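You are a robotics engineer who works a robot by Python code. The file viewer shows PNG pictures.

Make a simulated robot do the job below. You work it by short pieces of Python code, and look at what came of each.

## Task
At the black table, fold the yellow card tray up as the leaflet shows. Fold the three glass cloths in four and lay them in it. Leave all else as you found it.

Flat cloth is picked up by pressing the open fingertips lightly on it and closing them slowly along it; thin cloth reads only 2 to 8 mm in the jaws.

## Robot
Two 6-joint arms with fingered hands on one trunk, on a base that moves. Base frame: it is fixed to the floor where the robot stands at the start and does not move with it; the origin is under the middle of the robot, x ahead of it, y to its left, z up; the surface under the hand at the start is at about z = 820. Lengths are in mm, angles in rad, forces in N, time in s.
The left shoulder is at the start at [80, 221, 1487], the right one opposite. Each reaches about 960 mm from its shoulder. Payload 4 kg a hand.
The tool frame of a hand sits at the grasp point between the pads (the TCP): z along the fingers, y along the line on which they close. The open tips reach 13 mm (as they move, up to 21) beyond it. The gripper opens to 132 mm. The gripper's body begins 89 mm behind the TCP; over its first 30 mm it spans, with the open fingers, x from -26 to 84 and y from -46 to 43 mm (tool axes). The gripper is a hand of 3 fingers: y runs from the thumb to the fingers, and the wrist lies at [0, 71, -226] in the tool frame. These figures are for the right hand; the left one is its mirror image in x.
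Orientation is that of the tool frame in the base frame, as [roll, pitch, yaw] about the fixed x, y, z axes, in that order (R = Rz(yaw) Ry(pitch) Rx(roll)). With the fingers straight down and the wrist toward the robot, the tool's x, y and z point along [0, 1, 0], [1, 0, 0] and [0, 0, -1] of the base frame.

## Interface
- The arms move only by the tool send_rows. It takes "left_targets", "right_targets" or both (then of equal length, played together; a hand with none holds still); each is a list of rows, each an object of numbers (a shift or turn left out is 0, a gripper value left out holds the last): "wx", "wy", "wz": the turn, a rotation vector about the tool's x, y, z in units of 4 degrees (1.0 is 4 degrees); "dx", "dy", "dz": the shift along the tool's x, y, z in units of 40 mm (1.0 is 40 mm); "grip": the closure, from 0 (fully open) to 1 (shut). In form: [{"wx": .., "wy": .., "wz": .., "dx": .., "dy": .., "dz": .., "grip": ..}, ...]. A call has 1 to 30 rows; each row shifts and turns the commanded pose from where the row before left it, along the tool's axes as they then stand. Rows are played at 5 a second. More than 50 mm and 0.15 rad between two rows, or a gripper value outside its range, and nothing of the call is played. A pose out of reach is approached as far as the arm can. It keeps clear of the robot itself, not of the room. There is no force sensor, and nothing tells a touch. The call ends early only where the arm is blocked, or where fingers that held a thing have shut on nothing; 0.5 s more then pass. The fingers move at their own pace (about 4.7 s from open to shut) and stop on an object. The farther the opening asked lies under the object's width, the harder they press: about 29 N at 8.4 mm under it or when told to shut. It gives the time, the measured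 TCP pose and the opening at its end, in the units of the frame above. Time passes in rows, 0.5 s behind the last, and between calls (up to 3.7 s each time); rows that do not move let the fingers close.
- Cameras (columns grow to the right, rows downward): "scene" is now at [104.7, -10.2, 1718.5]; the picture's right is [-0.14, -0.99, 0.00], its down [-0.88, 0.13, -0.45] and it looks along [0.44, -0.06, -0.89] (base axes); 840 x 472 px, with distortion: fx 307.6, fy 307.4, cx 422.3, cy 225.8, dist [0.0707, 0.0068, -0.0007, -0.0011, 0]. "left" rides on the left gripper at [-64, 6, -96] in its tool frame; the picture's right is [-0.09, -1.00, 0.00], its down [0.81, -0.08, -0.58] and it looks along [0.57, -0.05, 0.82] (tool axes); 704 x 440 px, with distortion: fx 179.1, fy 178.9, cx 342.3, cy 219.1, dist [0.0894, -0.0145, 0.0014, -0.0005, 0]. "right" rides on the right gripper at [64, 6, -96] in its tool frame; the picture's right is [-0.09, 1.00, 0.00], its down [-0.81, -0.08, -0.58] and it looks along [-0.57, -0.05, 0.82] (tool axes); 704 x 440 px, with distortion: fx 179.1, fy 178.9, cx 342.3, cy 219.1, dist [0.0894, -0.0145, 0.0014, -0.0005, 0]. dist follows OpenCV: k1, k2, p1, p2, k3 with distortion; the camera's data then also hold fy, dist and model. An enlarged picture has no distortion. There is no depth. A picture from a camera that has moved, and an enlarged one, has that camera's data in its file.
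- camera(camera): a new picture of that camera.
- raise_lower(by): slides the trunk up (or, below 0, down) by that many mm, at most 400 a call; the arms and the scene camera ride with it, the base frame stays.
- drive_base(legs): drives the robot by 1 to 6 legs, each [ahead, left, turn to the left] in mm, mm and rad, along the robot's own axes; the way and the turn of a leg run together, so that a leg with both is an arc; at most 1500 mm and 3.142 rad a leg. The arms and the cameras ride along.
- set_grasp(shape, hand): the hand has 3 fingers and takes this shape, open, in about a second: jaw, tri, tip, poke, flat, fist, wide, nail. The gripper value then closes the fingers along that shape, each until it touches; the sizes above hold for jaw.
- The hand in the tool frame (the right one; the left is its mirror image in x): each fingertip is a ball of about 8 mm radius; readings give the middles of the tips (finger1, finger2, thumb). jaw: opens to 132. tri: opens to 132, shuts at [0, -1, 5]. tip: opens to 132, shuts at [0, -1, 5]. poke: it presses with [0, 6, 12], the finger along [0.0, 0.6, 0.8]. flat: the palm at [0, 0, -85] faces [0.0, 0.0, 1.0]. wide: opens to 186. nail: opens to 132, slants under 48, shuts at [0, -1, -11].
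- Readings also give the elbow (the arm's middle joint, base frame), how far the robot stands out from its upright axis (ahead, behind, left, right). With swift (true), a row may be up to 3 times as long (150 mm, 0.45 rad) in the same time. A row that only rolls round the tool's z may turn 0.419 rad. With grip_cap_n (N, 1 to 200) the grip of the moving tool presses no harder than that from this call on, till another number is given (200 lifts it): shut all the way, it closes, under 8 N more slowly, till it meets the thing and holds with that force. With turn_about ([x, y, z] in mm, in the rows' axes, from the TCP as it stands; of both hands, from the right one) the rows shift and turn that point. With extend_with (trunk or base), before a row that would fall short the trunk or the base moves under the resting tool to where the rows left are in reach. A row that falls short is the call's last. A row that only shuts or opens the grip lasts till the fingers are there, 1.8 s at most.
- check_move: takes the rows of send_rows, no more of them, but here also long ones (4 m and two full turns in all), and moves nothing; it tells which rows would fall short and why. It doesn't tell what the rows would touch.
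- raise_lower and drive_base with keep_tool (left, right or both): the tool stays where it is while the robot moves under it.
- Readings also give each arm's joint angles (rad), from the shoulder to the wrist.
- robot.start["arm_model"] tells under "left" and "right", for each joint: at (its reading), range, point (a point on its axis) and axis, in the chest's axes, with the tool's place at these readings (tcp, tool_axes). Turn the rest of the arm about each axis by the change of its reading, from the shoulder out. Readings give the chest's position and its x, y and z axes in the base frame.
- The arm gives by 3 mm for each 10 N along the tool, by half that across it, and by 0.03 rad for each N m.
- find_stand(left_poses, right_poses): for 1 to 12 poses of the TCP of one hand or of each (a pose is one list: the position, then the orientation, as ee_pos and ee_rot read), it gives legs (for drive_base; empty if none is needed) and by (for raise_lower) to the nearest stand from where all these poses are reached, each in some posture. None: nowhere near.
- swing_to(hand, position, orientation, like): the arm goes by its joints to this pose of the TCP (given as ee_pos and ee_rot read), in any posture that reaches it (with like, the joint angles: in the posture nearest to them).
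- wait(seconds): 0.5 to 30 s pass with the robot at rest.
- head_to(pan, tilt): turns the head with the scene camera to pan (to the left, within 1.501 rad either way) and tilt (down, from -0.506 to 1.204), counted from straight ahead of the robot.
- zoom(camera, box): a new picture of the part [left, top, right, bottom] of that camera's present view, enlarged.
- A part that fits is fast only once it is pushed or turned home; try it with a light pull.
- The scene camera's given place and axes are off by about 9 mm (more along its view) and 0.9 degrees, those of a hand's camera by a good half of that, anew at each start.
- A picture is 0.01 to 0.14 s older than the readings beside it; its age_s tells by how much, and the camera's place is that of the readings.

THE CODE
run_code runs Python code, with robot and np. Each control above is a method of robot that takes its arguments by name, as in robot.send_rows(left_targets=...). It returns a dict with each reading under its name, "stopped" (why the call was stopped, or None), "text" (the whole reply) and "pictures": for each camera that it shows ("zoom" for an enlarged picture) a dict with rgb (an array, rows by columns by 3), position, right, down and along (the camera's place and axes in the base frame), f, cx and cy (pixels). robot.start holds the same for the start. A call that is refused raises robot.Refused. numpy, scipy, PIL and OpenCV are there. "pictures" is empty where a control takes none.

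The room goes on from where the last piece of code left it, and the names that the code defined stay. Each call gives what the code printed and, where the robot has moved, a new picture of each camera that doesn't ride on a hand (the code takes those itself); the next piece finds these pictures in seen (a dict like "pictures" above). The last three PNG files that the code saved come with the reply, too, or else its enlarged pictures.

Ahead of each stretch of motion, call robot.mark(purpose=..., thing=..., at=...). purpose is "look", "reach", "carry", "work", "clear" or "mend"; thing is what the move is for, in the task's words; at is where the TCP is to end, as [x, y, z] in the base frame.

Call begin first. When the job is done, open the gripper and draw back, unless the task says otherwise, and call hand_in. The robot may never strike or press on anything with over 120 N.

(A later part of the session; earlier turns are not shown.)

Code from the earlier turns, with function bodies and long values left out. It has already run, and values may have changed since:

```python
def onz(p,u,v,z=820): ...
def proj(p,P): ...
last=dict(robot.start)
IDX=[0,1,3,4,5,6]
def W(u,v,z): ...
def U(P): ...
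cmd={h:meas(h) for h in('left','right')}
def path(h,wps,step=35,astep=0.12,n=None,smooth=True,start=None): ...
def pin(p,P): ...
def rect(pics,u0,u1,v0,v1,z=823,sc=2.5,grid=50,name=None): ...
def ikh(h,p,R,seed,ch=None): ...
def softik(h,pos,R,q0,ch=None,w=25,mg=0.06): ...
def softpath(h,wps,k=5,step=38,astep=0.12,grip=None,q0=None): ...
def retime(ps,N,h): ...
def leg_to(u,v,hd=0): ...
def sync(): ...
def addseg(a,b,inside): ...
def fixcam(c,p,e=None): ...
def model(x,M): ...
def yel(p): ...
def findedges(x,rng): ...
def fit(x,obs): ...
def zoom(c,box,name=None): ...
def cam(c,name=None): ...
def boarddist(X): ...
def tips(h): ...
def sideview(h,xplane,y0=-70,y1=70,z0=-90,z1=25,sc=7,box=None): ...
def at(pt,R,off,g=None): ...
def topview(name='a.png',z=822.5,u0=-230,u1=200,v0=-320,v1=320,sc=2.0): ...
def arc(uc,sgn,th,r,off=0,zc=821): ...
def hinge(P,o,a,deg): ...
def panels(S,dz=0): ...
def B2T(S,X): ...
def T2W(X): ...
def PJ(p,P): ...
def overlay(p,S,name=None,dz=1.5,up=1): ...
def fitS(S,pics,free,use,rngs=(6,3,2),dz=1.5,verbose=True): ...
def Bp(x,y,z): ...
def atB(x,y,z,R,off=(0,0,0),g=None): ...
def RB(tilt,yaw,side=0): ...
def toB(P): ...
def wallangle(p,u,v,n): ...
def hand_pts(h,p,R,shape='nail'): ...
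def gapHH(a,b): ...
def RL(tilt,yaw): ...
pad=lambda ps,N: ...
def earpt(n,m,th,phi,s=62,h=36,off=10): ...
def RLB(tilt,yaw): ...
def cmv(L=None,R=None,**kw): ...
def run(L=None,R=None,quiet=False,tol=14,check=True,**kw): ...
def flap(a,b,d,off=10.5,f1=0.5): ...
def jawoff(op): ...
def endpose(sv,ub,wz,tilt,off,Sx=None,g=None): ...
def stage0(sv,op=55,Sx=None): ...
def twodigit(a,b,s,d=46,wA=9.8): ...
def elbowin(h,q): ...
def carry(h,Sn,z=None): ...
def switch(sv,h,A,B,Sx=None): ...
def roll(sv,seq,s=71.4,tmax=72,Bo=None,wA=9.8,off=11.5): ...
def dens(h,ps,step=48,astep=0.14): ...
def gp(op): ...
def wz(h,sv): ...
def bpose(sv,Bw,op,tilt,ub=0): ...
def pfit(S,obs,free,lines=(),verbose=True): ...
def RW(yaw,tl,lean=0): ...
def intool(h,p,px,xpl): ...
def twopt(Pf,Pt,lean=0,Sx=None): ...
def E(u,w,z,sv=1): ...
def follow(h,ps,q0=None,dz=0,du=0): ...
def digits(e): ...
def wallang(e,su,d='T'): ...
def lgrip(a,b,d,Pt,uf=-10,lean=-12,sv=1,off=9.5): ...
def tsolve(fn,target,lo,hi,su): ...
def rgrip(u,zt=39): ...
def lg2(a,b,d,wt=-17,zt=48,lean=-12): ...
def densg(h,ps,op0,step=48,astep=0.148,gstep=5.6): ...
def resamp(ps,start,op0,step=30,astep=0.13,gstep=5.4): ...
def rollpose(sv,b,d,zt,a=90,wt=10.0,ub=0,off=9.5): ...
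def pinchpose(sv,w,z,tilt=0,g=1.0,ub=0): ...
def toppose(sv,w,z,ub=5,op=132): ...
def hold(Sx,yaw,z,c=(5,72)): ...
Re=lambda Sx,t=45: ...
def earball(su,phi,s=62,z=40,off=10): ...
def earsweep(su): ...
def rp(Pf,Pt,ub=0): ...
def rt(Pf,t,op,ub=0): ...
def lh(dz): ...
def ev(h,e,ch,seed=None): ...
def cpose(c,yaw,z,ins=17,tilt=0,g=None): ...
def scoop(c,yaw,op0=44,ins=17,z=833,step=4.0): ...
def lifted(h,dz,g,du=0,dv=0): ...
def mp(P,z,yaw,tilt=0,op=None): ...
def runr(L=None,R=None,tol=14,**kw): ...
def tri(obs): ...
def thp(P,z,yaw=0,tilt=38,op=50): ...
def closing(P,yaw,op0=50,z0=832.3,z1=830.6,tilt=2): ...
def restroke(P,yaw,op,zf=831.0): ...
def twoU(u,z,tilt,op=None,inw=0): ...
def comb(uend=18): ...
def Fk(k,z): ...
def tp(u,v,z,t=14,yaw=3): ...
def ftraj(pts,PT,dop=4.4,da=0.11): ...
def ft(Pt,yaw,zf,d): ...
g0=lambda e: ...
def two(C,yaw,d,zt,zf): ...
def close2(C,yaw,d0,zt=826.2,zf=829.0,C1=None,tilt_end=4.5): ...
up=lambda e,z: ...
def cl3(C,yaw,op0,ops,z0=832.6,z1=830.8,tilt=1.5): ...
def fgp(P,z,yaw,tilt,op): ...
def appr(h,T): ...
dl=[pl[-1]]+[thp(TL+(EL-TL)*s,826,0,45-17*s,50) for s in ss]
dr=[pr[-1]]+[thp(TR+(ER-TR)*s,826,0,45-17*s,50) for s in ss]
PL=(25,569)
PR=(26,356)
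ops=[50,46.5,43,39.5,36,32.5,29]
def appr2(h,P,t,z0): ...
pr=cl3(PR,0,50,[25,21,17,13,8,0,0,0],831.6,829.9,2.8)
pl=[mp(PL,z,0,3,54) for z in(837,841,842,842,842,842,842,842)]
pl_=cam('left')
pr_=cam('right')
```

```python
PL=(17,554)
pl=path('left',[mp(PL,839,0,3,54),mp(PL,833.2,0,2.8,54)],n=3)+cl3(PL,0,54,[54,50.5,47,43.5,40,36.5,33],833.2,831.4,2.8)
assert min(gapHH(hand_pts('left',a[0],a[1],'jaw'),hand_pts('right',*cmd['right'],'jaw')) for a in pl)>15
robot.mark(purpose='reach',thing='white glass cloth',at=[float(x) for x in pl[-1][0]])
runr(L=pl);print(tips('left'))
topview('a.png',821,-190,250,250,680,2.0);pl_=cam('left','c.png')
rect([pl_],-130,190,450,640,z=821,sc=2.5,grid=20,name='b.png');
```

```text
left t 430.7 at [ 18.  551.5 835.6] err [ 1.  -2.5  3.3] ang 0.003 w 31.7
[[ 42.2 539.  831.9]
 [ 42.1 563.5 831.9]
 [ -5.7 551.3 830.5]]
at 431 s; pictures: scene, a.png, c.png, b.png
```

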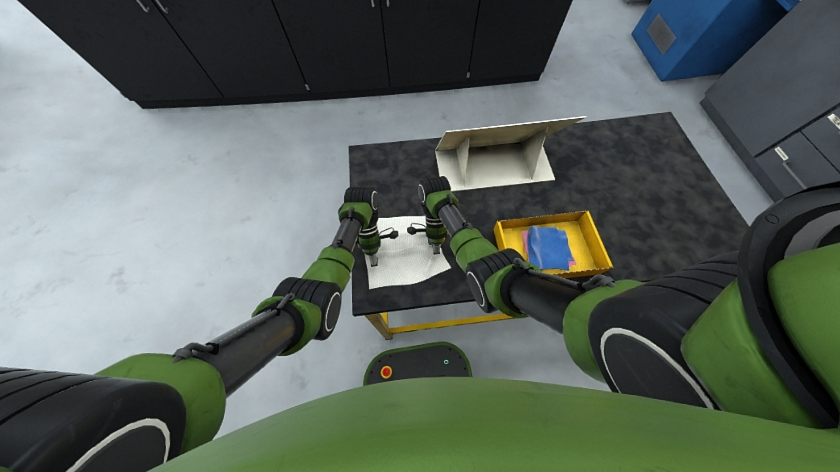

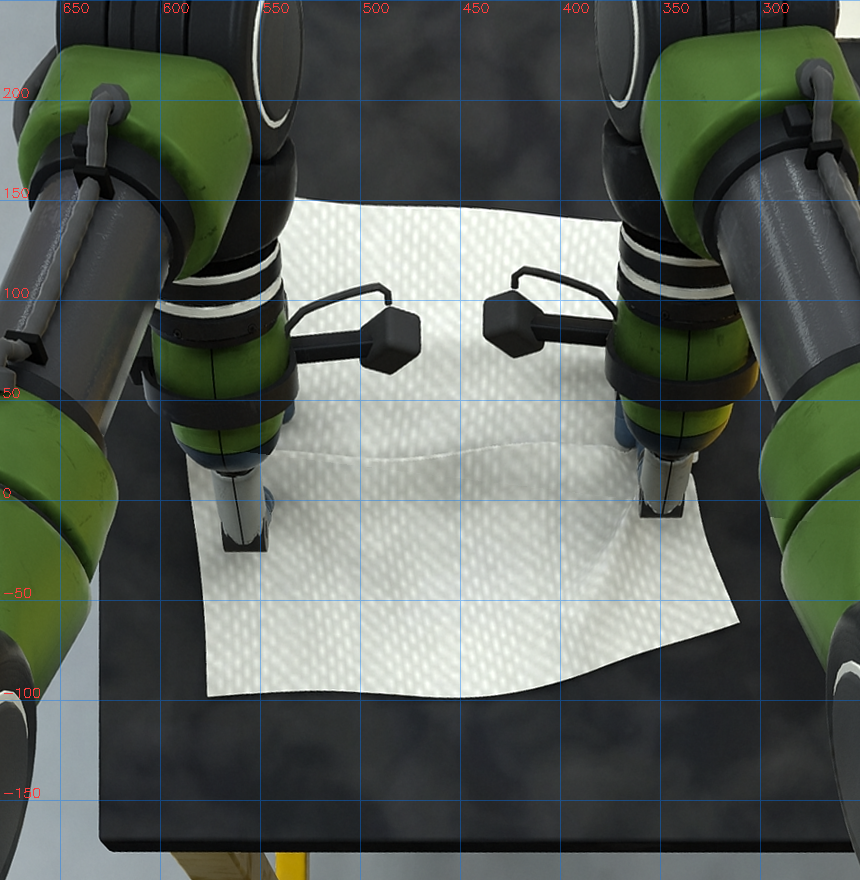

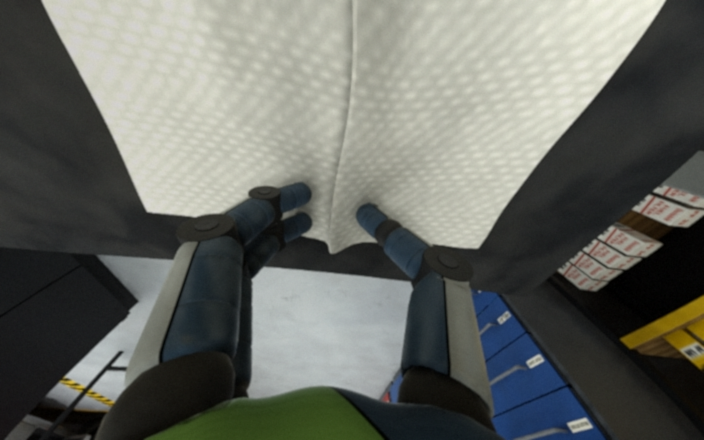

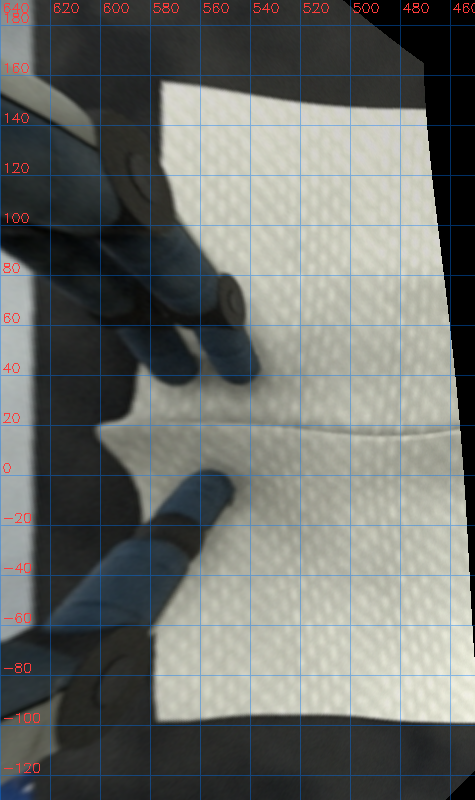

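```python
PT=(-7,554,826.9)
pl=[ft(PT,0,z,d) for d,z in[(54,830),(58,830),(62,829.5),(62,828.2),(62,827.4)]]
CL=(24,554)
pl+=[two(CL,0,d,826.9-0.6*k/6,827.4-0.6*k/6) for k,d in enumerate([58.5,55,51.5,48,44.5,41])]
runr(L=pl);print(tips('left'))
pl_=cam('left','c.png')
rect([pl_],-130,190,450,640,z=821,sc=2.5,grid=20,name='b.png');
```

```text
left t 435.6 at [ 24.4 551.5 833.2] err [-0.  -2.5  1.5] ang 0.005 w 16.7
[[ 37.2 539.7 829.4]
 [ 37.1 563.1 829.8]
 [  9.6 551.7 831.3]]
at 436 s; pictures: scene, c.png, b.png
```

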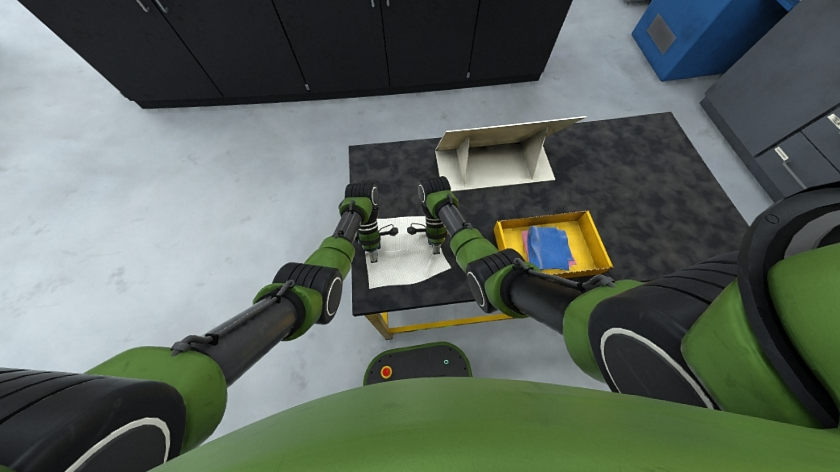

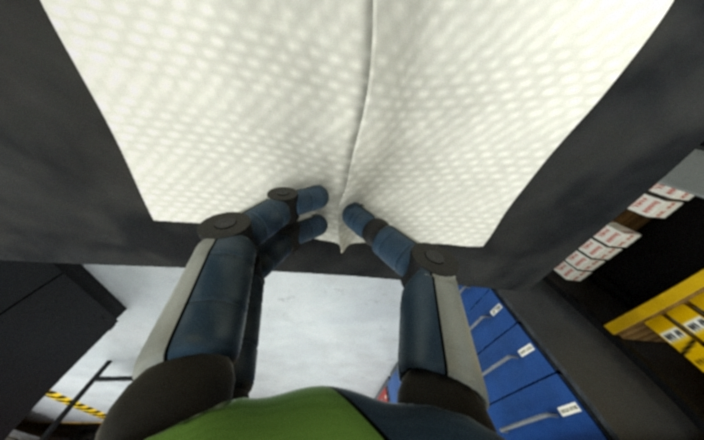

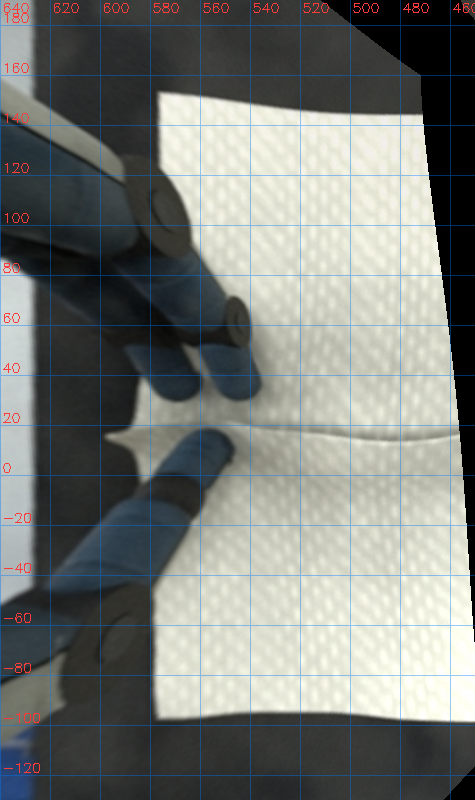

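```python
pl=[mp((u,554),z,0,1.0,op) for u,z,op in[(22,831.2,19),(19.5,830.8,14),(17.5,830.4,8),(17,830.2,0),(17,830.2,0),(17,830.2,0)]]
runr(L=pl);print(tips('left'),last['left_fingertips'])
pl_=cam('left');zoom('left',(280,150,420,260),'c.png')
rect([pl_],-130,190,450,640,z=821,sc=2.5,grid=20,name='b.png');topview('a.png',821,-190,250,250,680,2.0);
```

```text
left t 437.4 at [ 17.  551.7 832.7] err [-0.  -2.3  2.5] ang 0.003 w 7.7
[[ 22.9 540.8 830.6]
 [ 22.  563.4 830.6]
 [ 13.9 551.9 834.2]] [[-10.9, 5.9, 2.2], [11.7, 5.0, 2.2], [0.2, -3.1, -1.5]]
at 437 s; pictures: scene, c.png, b.png, a.png
```

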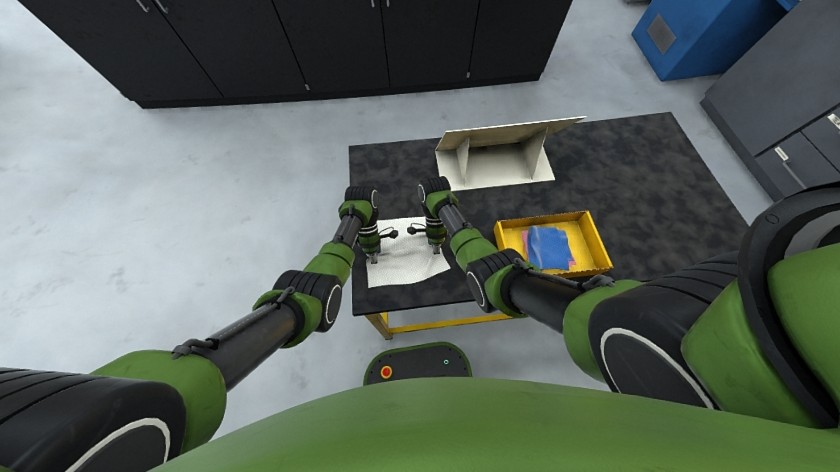

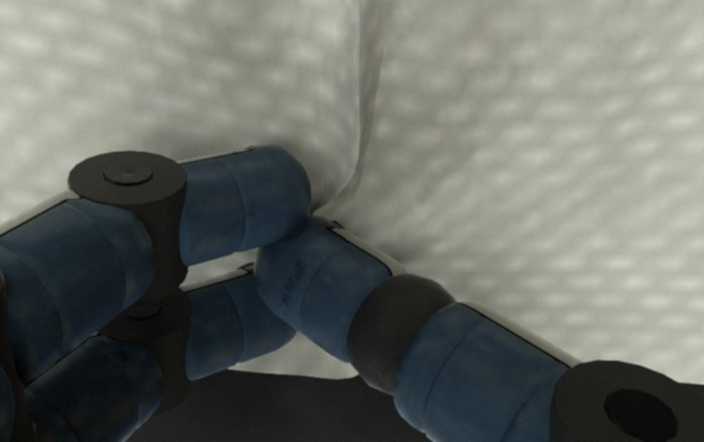

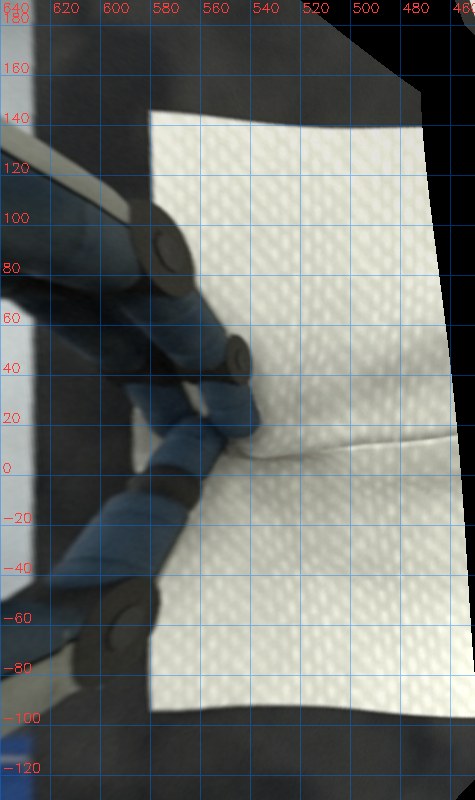

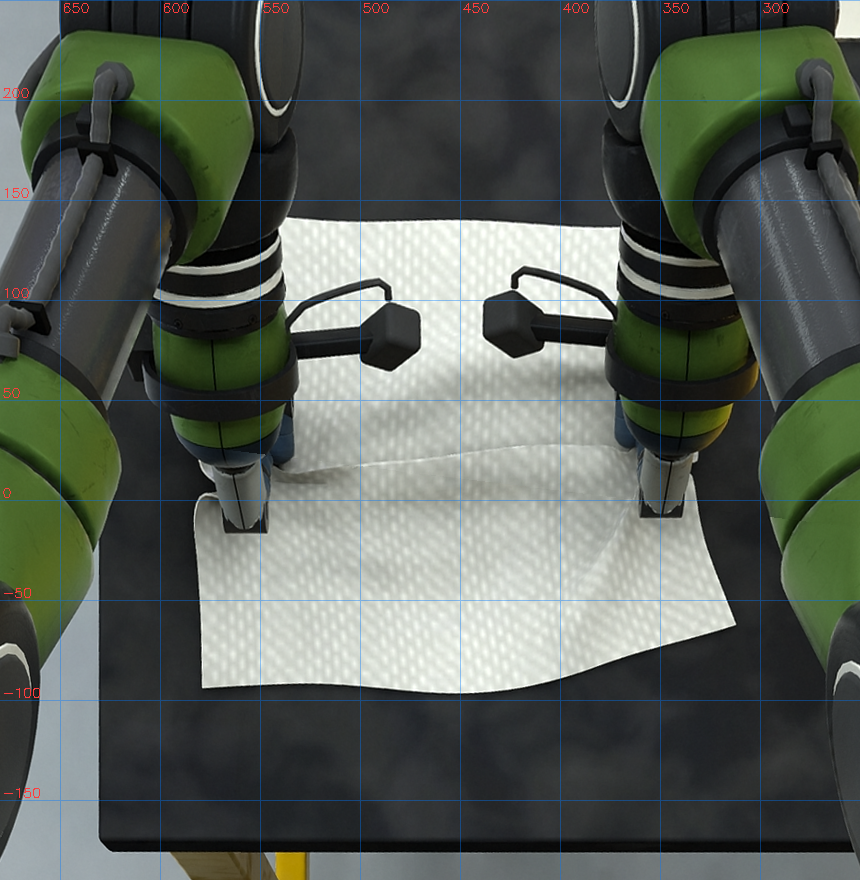

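```python
PL=(17,554);PR=(27,356);YW=0
cl_,cr_=comb(30)
print(len(cl_),[np.round(U(p)).tolist() for p,R,g in cl_])
for h,ps in(('left',cl_),('right',cr_)):
    q,w,mm=follow(h,ps);print(np.round(q[IDX],2),round(w,2),np.round(mm,2))
robot.mark(purpose='work',thing='white glass cloth',at=[float(x) for x in cr_[-1][0]])
runr(L=cl_[:6],R=cr_[:6])
cam('left','b.png');cam('right','c.png');topview('a.png',821,-190,250,250,680,2.0);
```

```text
29 [[16.0, 554.0, 842.0], [13.0, 554.0, 857.0], [8.0, 554.0, 874.0], [0.0, 554.0, 893.0], [-12.0, 554.0, 912.0], [-30.0, 554.0, 932.0], [-50.0, 554.0, 945.0], [-71.0, 554.0, 950.0], [-96.0, 554.0, 955.0], [-121.0, 554.0, 957.0], [-146.0, 554.0, 958.0], [-174.0, 554.0, 954.0], [-196.0, 554.0, 948.0], [-206.0, 554.0, 933.0], [-210.0, 554.0, 905.0], [-199.0, 554.0, 889.0], [-185.0, 554.0, 877.0], [-170.0, 554.0, 871.0], [-151.0, 554.0, 867.0], [-133.0, 554.0, 864.0], [-115.0, 554.0, 861.0], [-96.0, 554.0, 859.0], [-78.0, 554.0, 857.0], [-60.0, 554.0, 854.0], [-42.0, 554.0, 852.0], [-24.0, 554.0, 849.0], [-6.0, 554.0, 846.0], [12.0, 554.0, 842.0], [30.0, 554.0, 839.0]]
[-0.3  0.3  0.9  0.1 -1.9  0.3] 0.0 [0.8 0.5 0.4 2.7 0.1 2. ]
[-0.2  0.3  1.   0.1 -1.9  0.2] 0.0 [0.9 0.5 0.4 2.7 0.1 2. ]
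STOP stopped in row 6 (right hand): the held thing left the tool; the comma 2.4 0.0
left t 440.2 at [-30.6 554.1 932.6] err [-1.1  0.1  0.4] ang 0.004 w 2.4
right t 440.2 at [-16.9 355.8 929.3] err [-1.3 -0.2  1. ] ang 0.003 w 0.0
at 441 s; pictures: scene, b.png, c.png, a.png
```

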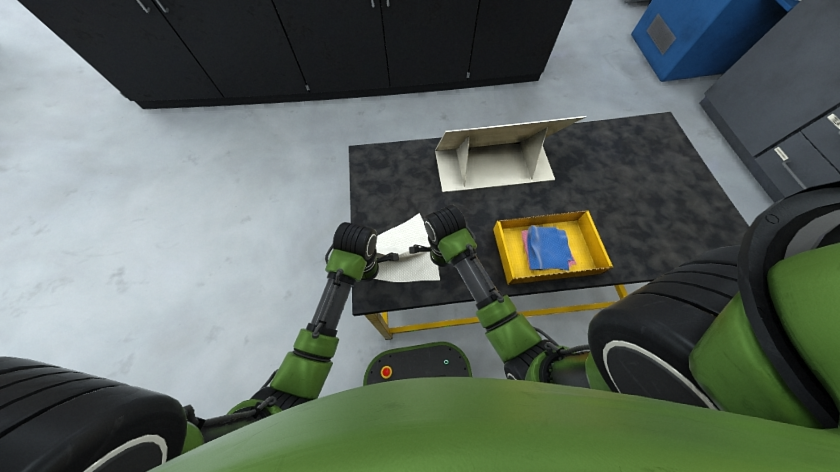

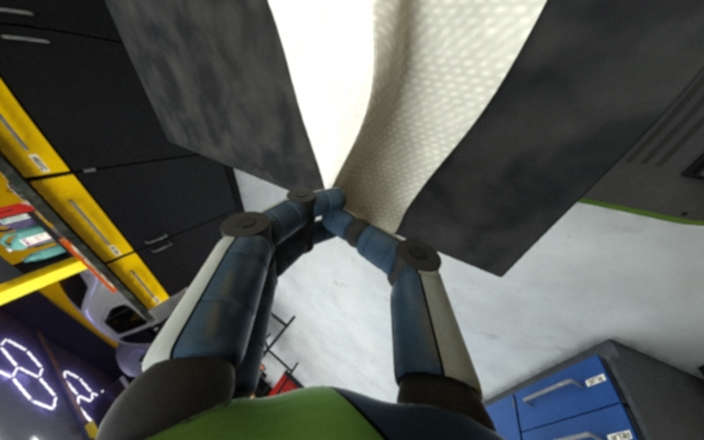

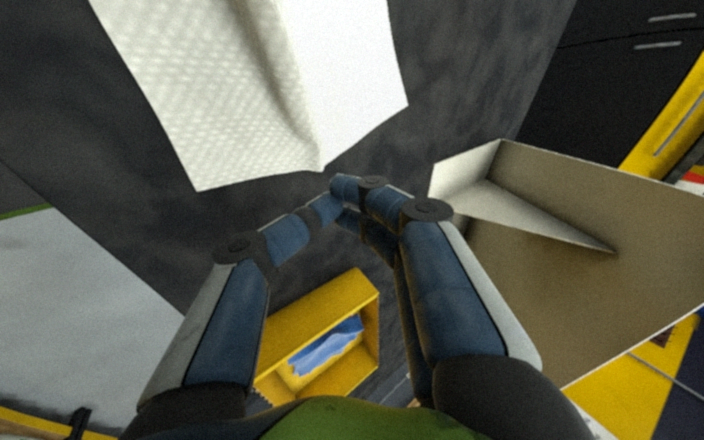

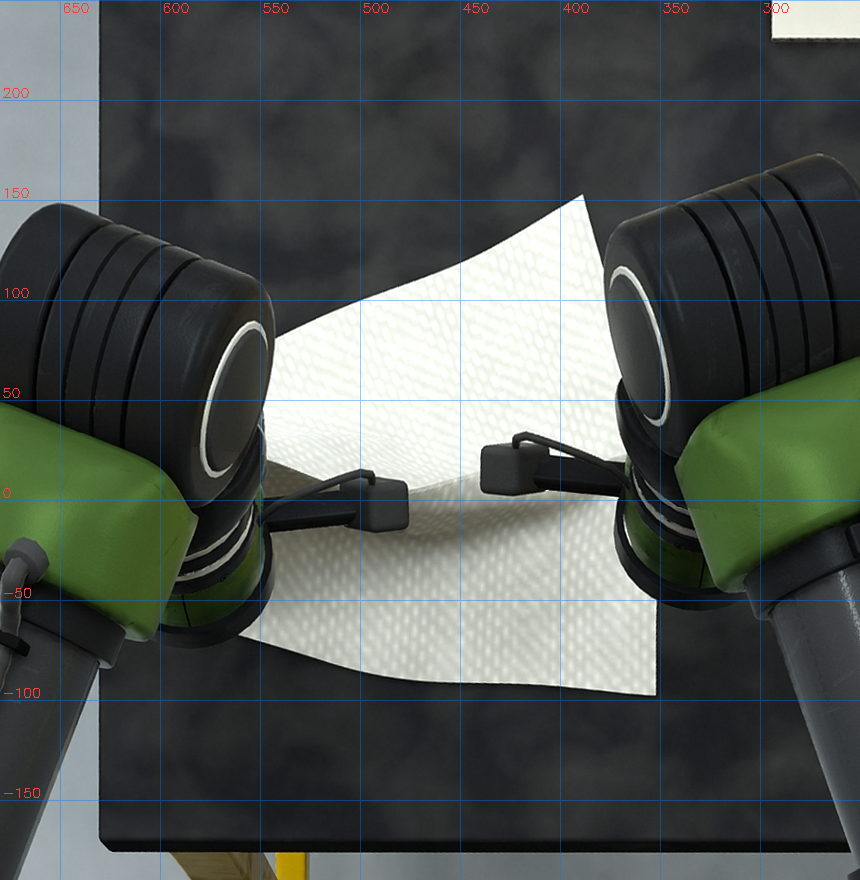

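```python
pr_=cam('right');zr=zoom('right',(170,40,430,202),'b.png')
pl_=cam('left');zoom('left',(250,130,430,242),'c.png')
rect([pr_,zr],-130,190,300,560,z=821,sc=2.5,grid=20,name='a.png')
print(U(pr_['position']),[U(onz(pr_,321,171,z)) for z in(821,835,845)],U(onz(pr_,197,191,821)),U(onz(pr_,408,104,821)))
print(proj(pl_,[W(20,360,840),W(20,400,850)]))
```

```text
[ -59.3  414.8 1017.2] [array([ 18.8, 341.3, 821. ]), array([ 13.3, 346.6, 835. ]), array([  9.3, 350.3, 845. ])] [-98.5 353.3 821. ] [150.9 391.1 821. ]
[[ 376.6 -212.8]
 [ 357.6 -109.5]]
at 441 s; pictures: b.png, c.png, a.png
```

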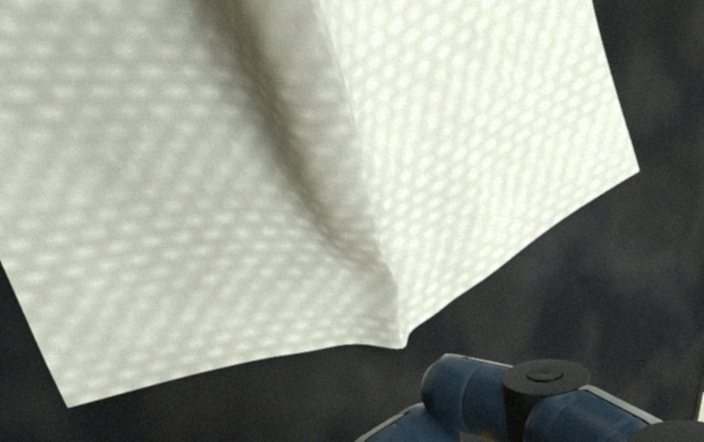

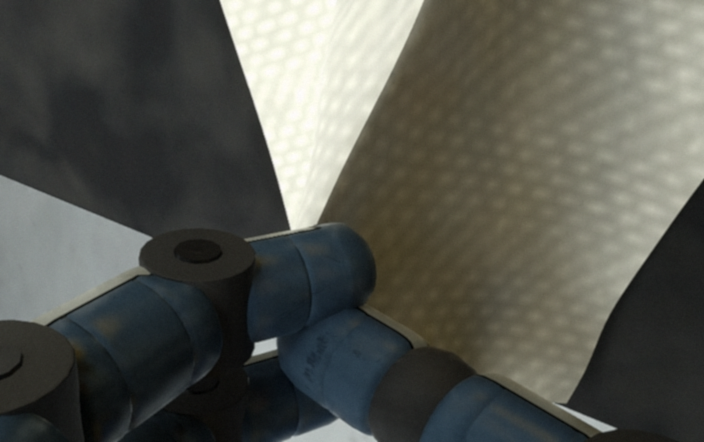

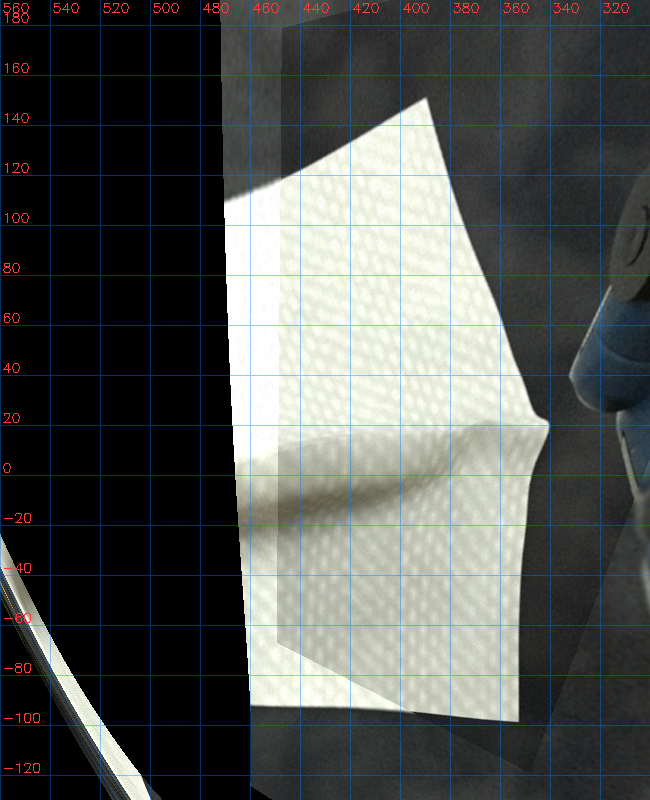

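```python
PR=(21,381)
ps=path('right',[mp((8,372),893,5,18,58),mp(PR,862,9,5,58),mp(PR,832,9,2.8,58)],n=11)
ps=[(p,R,gp(58)) for p,R,g in ps]
cl=cl3(PR,9,58,[58,54,50,46,42,38,34,30,26,22,18,14,8,0,0,0],831.6,829.9,2.8)
g=min(gapHH(hand_pts('left',*cmd['left'],'jaw'),hand_pts('right',a[0],a[1],'jaw')) for a in ps);print(g);assert g>12
robot.mark(purpose='mend',thing='white glass cloth',at=[float(x) for x in cl[-1][0]])
runr(R=ps+cl);print(tips('right'),last['right_fingertips'],last['left_gripper_width'])
pr_=cam('right');zr=zoom('right',(200,90,480,265),'b.png')
rect([pr_],-130,190,300,560,z=821,sc=2.5,grid=20,name='a.png');topview('c.png',821,-190,250,250,680,2.0);
```

```text
27.69841239998263
right t 449.2 at [ 20.8 381.4 832. ] err [-0.2  0.4  2.1] ang 0.005 w 9.9
[[ 26.  394.4 829.5]
 [ 29.8 370.7 828.9]
 [ 16.1 380.9 832.6]] [[12.0, 7.0, 2.8], [-12.0, 7.1, 3.5], [0.2, -4.7, -0.8]] 0.7
at 449 s; pictures: scene, b.png, a.png, c.png
```

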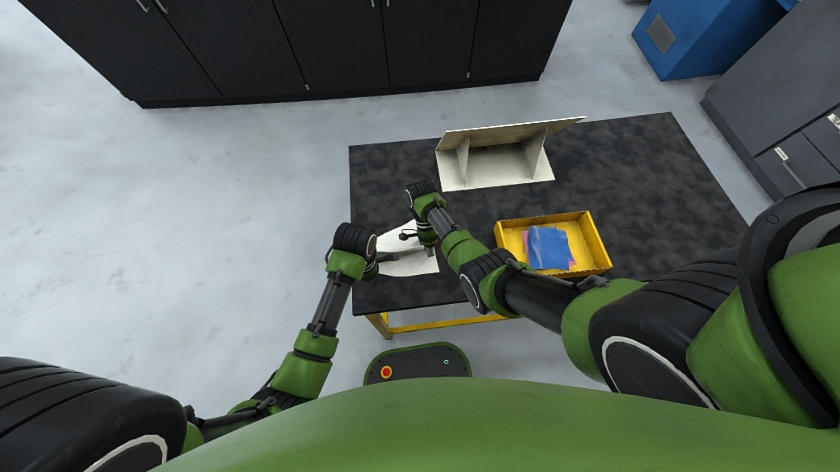

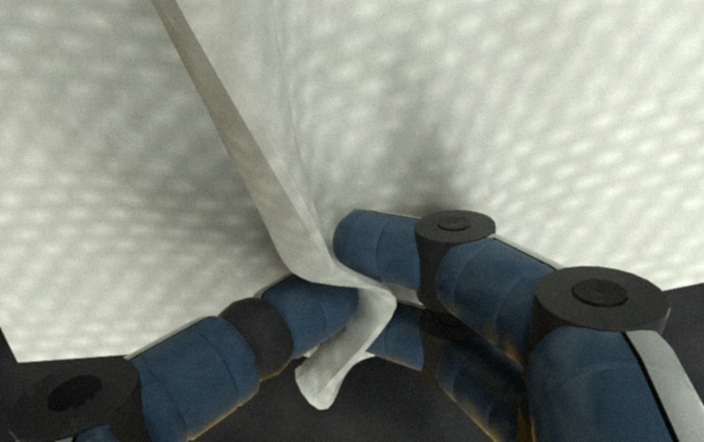

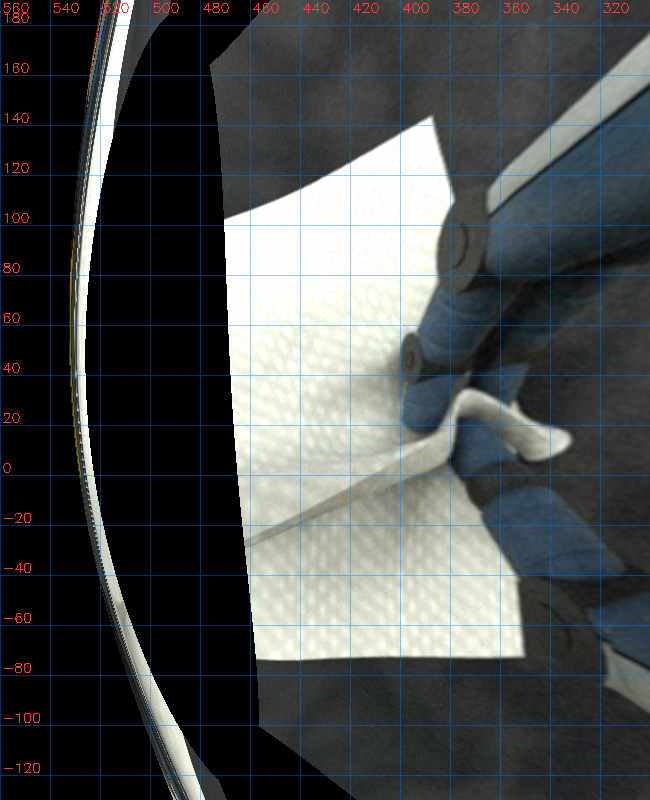

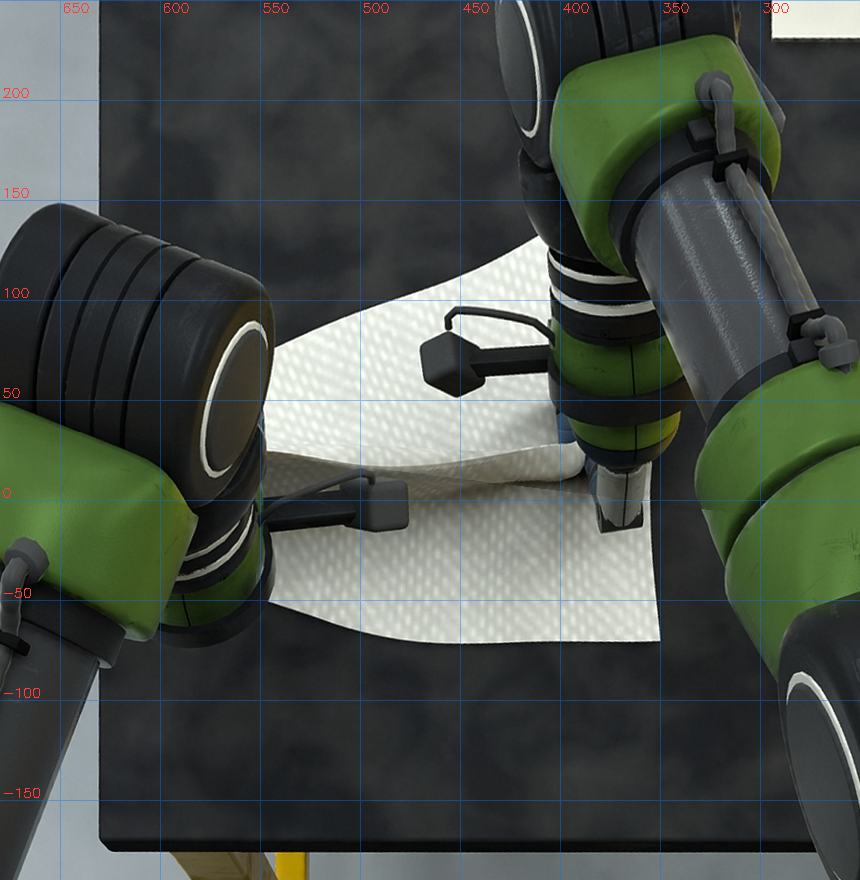

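```python
PT=(13,380.5,826.6)
ps=[ft(PT,12,z,d) for d,z in[(24,830),(30,831.5),(36,833),(42,834),(48,834.5),(54,834.5),(58,834)]]
runr(R=ps);print(tips('right'),last['right_fingertips'],last['left_gripper_width'])
pr_=cam('right');zr=zoom('right',(200,90,480,265),'b.png')
rect([pr_],-130,190,300,560,z=821,sc=2.5,grid=20,name='a.png');
```

```text
right t 451.2 at [ 41.4 387.  839. ] err [0.4 0.5 3.7] ang 0.005 w 46.9
[[ 67.6 405.  837.5]
 [ 72.6 380.8 837.5]
 [  8.6 379.5 830.6]] [[12.2, 28.9, 5.2], [-12.5, 28.8, 5.3], [-0.5, -34.5, 4.0]] 0.7
at 451 s; pictures: scene, b.png, a.png
```

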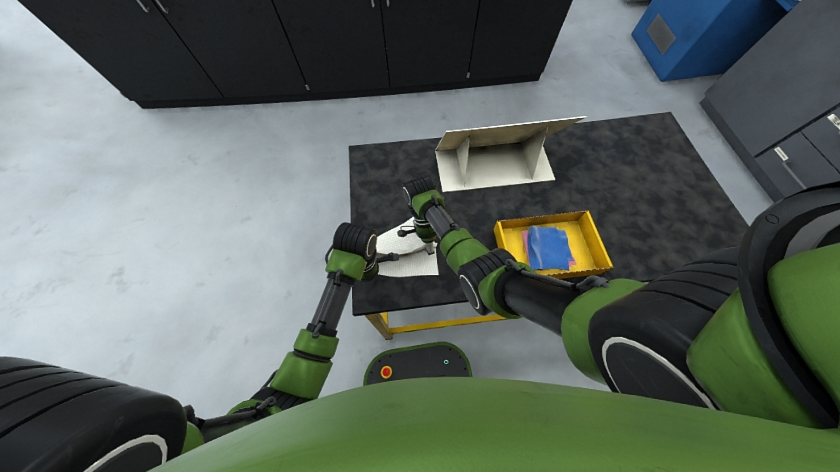

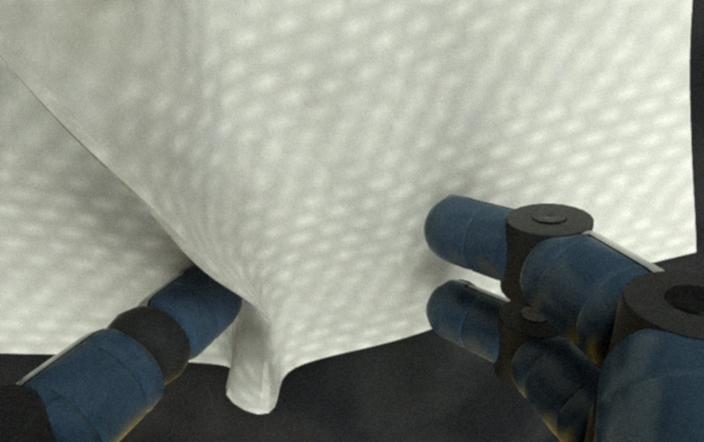

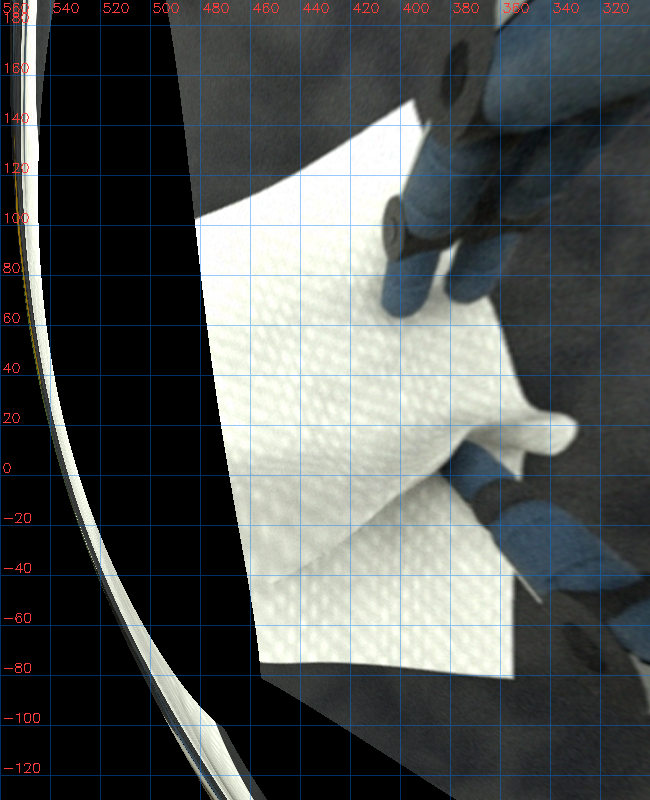

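```python
PT=(11.5,380,827.0)
ps=[ft(PT,13,z,d) for d,z in[(57,830),(54,827.2),(50.5,827),(47,826.9),(43.5,826.8),(40,826.7),(36.5,826.6)]]
runr(R=ps);print(tips('right'),last['right_fingertips'],last['left_gripper_width'])
pr_=cam('right');zr=zoom('right',(200,90,480,265),'b.png')
rect([pr_],-130,190,300,560,z=821,sc=2.5,grid=20,name='a.png');
```

```text
right t 453.3 at [ 29.6 384.8 833. ] err [-0.2  0.5  1.2] ang 0.005 w 14.1
[[ 35.6 398.7 829.5]
 [ 41.3 375.3 829.5]
 [ 16.8 381.6 830.7]] [[12.2, 9.0, 3.5], [-11.9, 9.3, 3.4], [-0.2, -13.1, 2.4]] 0.7
at 454 s; pictures: scene, b.png, a.png
```

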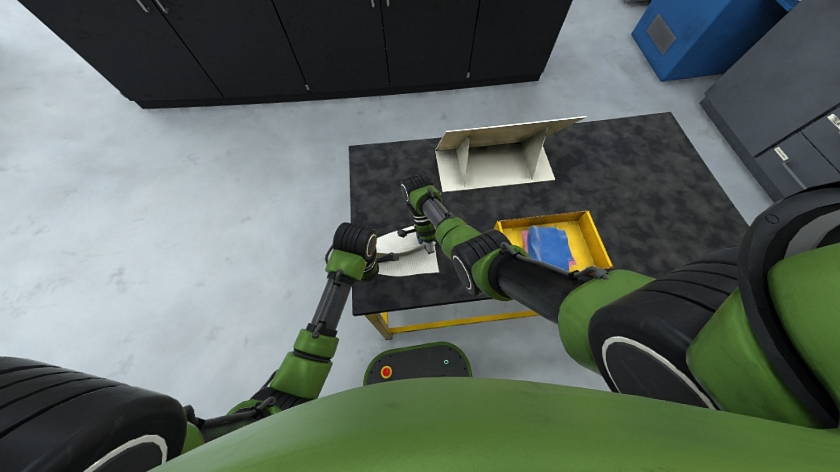

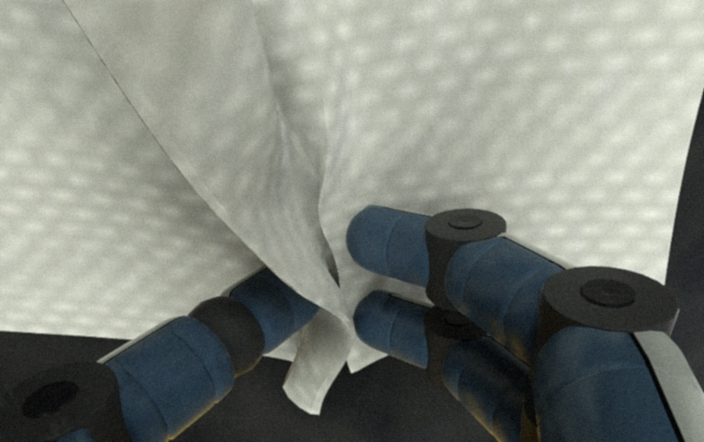

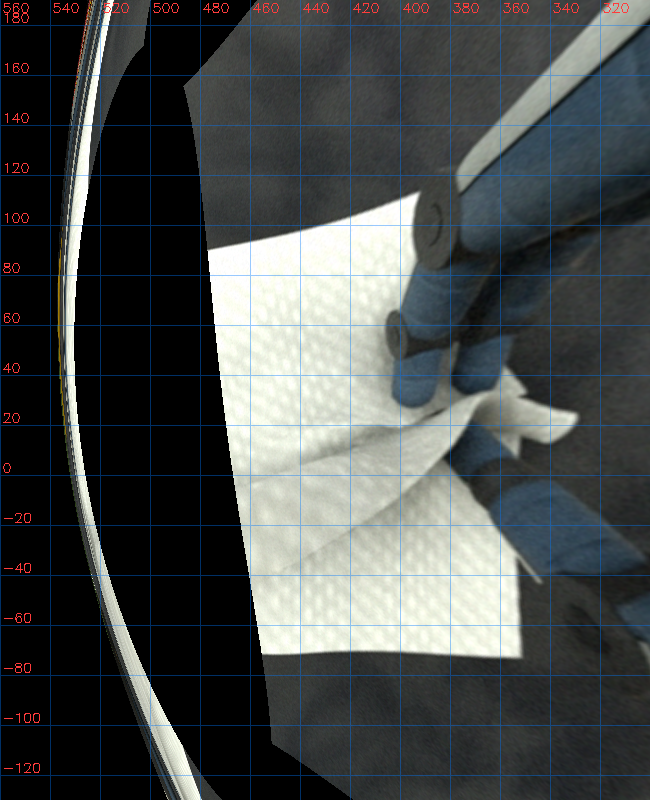

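```python
ps=[mp((29.5,384.7),833.5,13,6,20),mp((28,384.4),834.5,13,9,16),mp((26,384),834.5,13,9,10),mp((24,383.5),834,13,8,0),mp((24,383.5),833.5,13,7,0),mp((24,383.5),833.5,13,7,0)]
runr(R=ps);print(tips('right'),last['right_fingertips'],last['left_gripper_width'])
pr_=cam('right');zr=zoom('right',(200,90,480,265),'b.png')
rect([pr_],-130,190,300,560,z=821,sc=2.5,grid=20,name='a.png');
```

```text
right t 455.0 at [ 23.8 383.5 834.7] err [-0.2  0.   1.2] ang 0.003 w 9.5
[[ 25.6 396.7 832.3]
 [ 32.7 373.  832. ]
 [ 16.5 381.6 833.6]] [[12.4, 4.4, 2.9], [-12.2, 5.9, 3.5], [-0.2, -7.6, 0.2]] 0.7
at 455 s; pictures: scene, b.png, a.png
```

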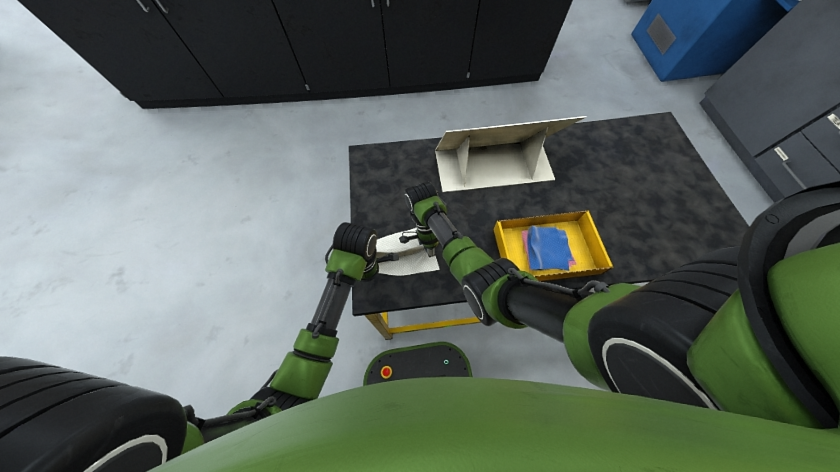

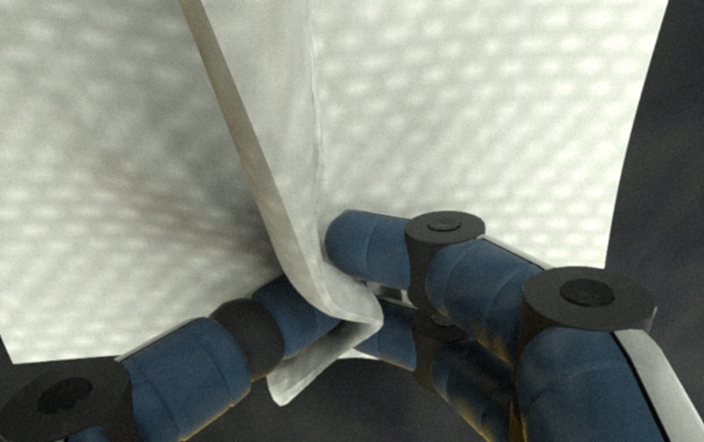

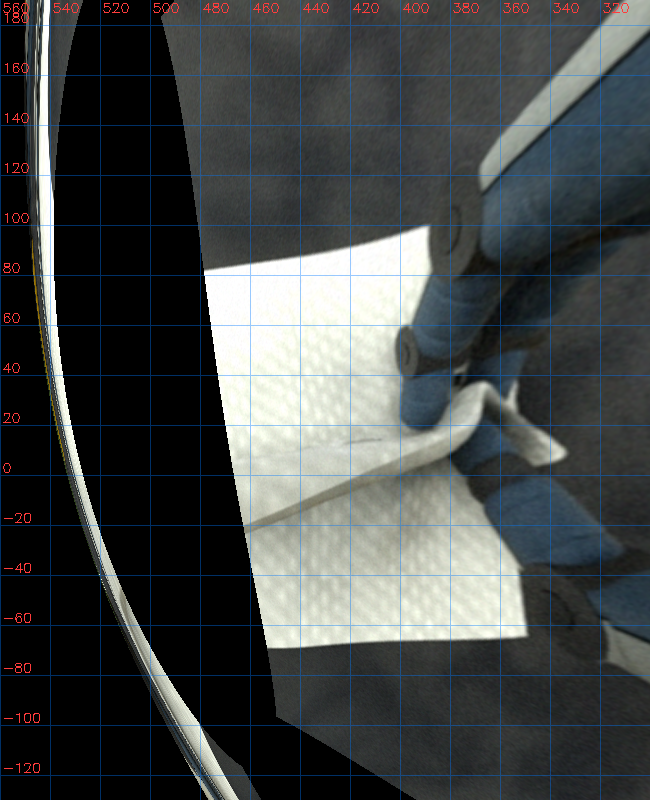

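```python
pr=path('right',[mp((22,381),860,10,12),mp((14,376),900,4,22)],n=8)
pl=path('left',[mp((-12,558),905,0,22),mp((8,562),868,0,10)],n=8)
g=min(gapHH(hand_pts('left',a[0],a[1],'jaw'),hand_pts('right',b[0],b[1],'jaw')) for a,b in zip(pl,pr));print(g);assert g>8
robot.mark(purpose='mend',thing='white glass cloth',at=[float(x) for x in pl[-1][0]])
runr(L=pl,R=pr)
pl_=cam('left');zoom('left',(170,40,530,265),'b.png');pr_=cam('right');zoom('right',(170,40,530,265),'c.png');topview('a.png',821,-190,250,250,680,2.0);
```

```text
13.825411634922247
left t 457.2 at [  7.  561.7 869. ] err [-1.  -0.3  1. ] ang 0.003 w 0.7
right t 457.2 at [ 13.4 376.1 900.9] err [-0.6  0.1  0.9] ang 0.004 w 9.2
at 457 s; pictures: scene, b.png, c.png, a.png
```

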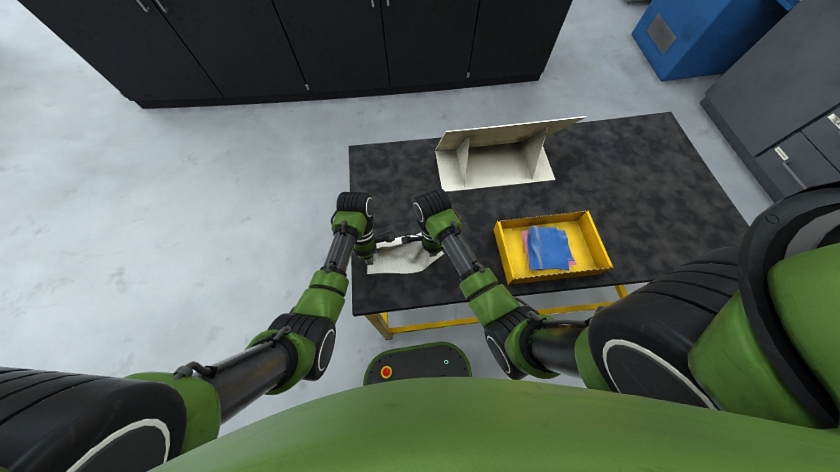

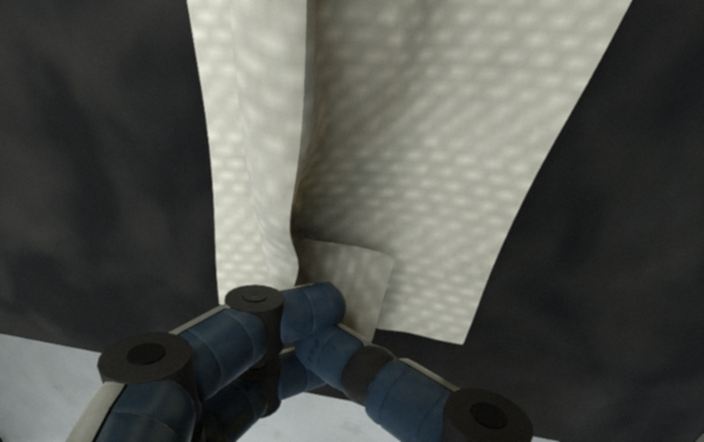

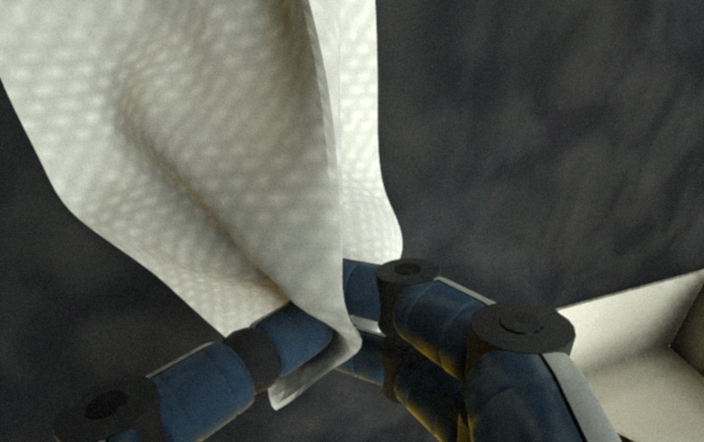

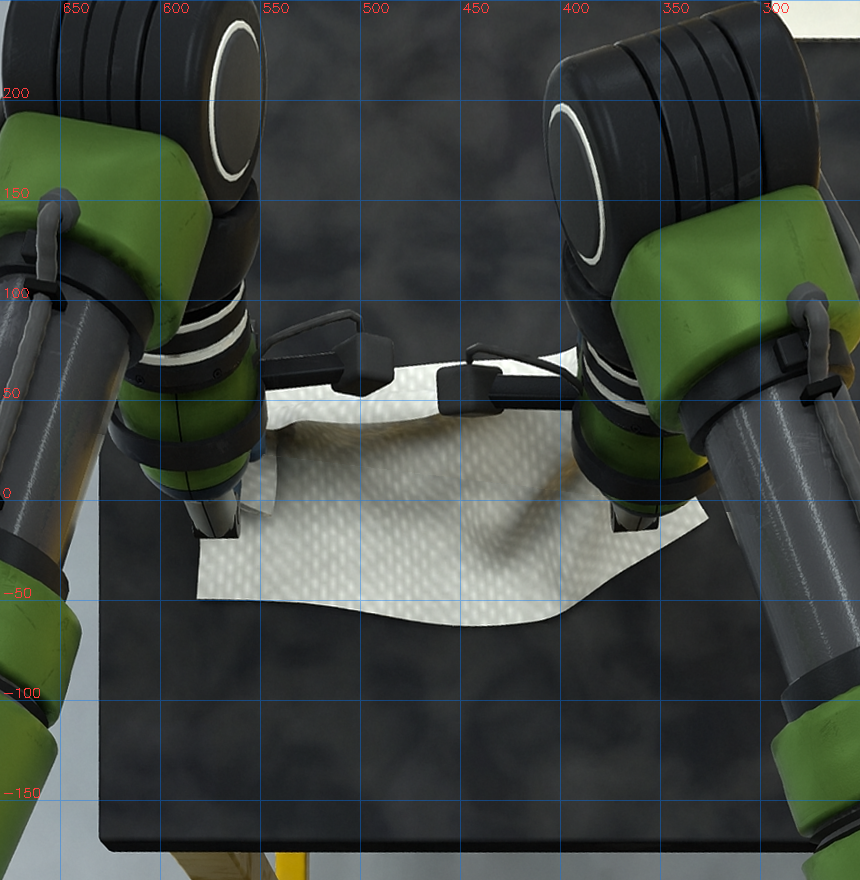

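```python
pl=[mp((8,562),z,0,10,58) for z in(872,877,882,886,888,888,888,888,888)]
runr(L=pl)
pl_=cam('left');zoom('left',(170,40,530,265),'b.png');rect([pl_],-130,190,400,660,z=821,sc=2.5,grid=20,name='c.png');topview('a.png',821,-190,250,250,680,2.0);print(U(pl_['position']))
```

```text
left t 459.5 at [  7.9 562.  886.7] err [-0.1  0.  -1.3] ang 0.008 w 57.2
[ -8.9 494.8 985.5]
at 459 s; pictures: scene, b.png, c.png, a.png
```

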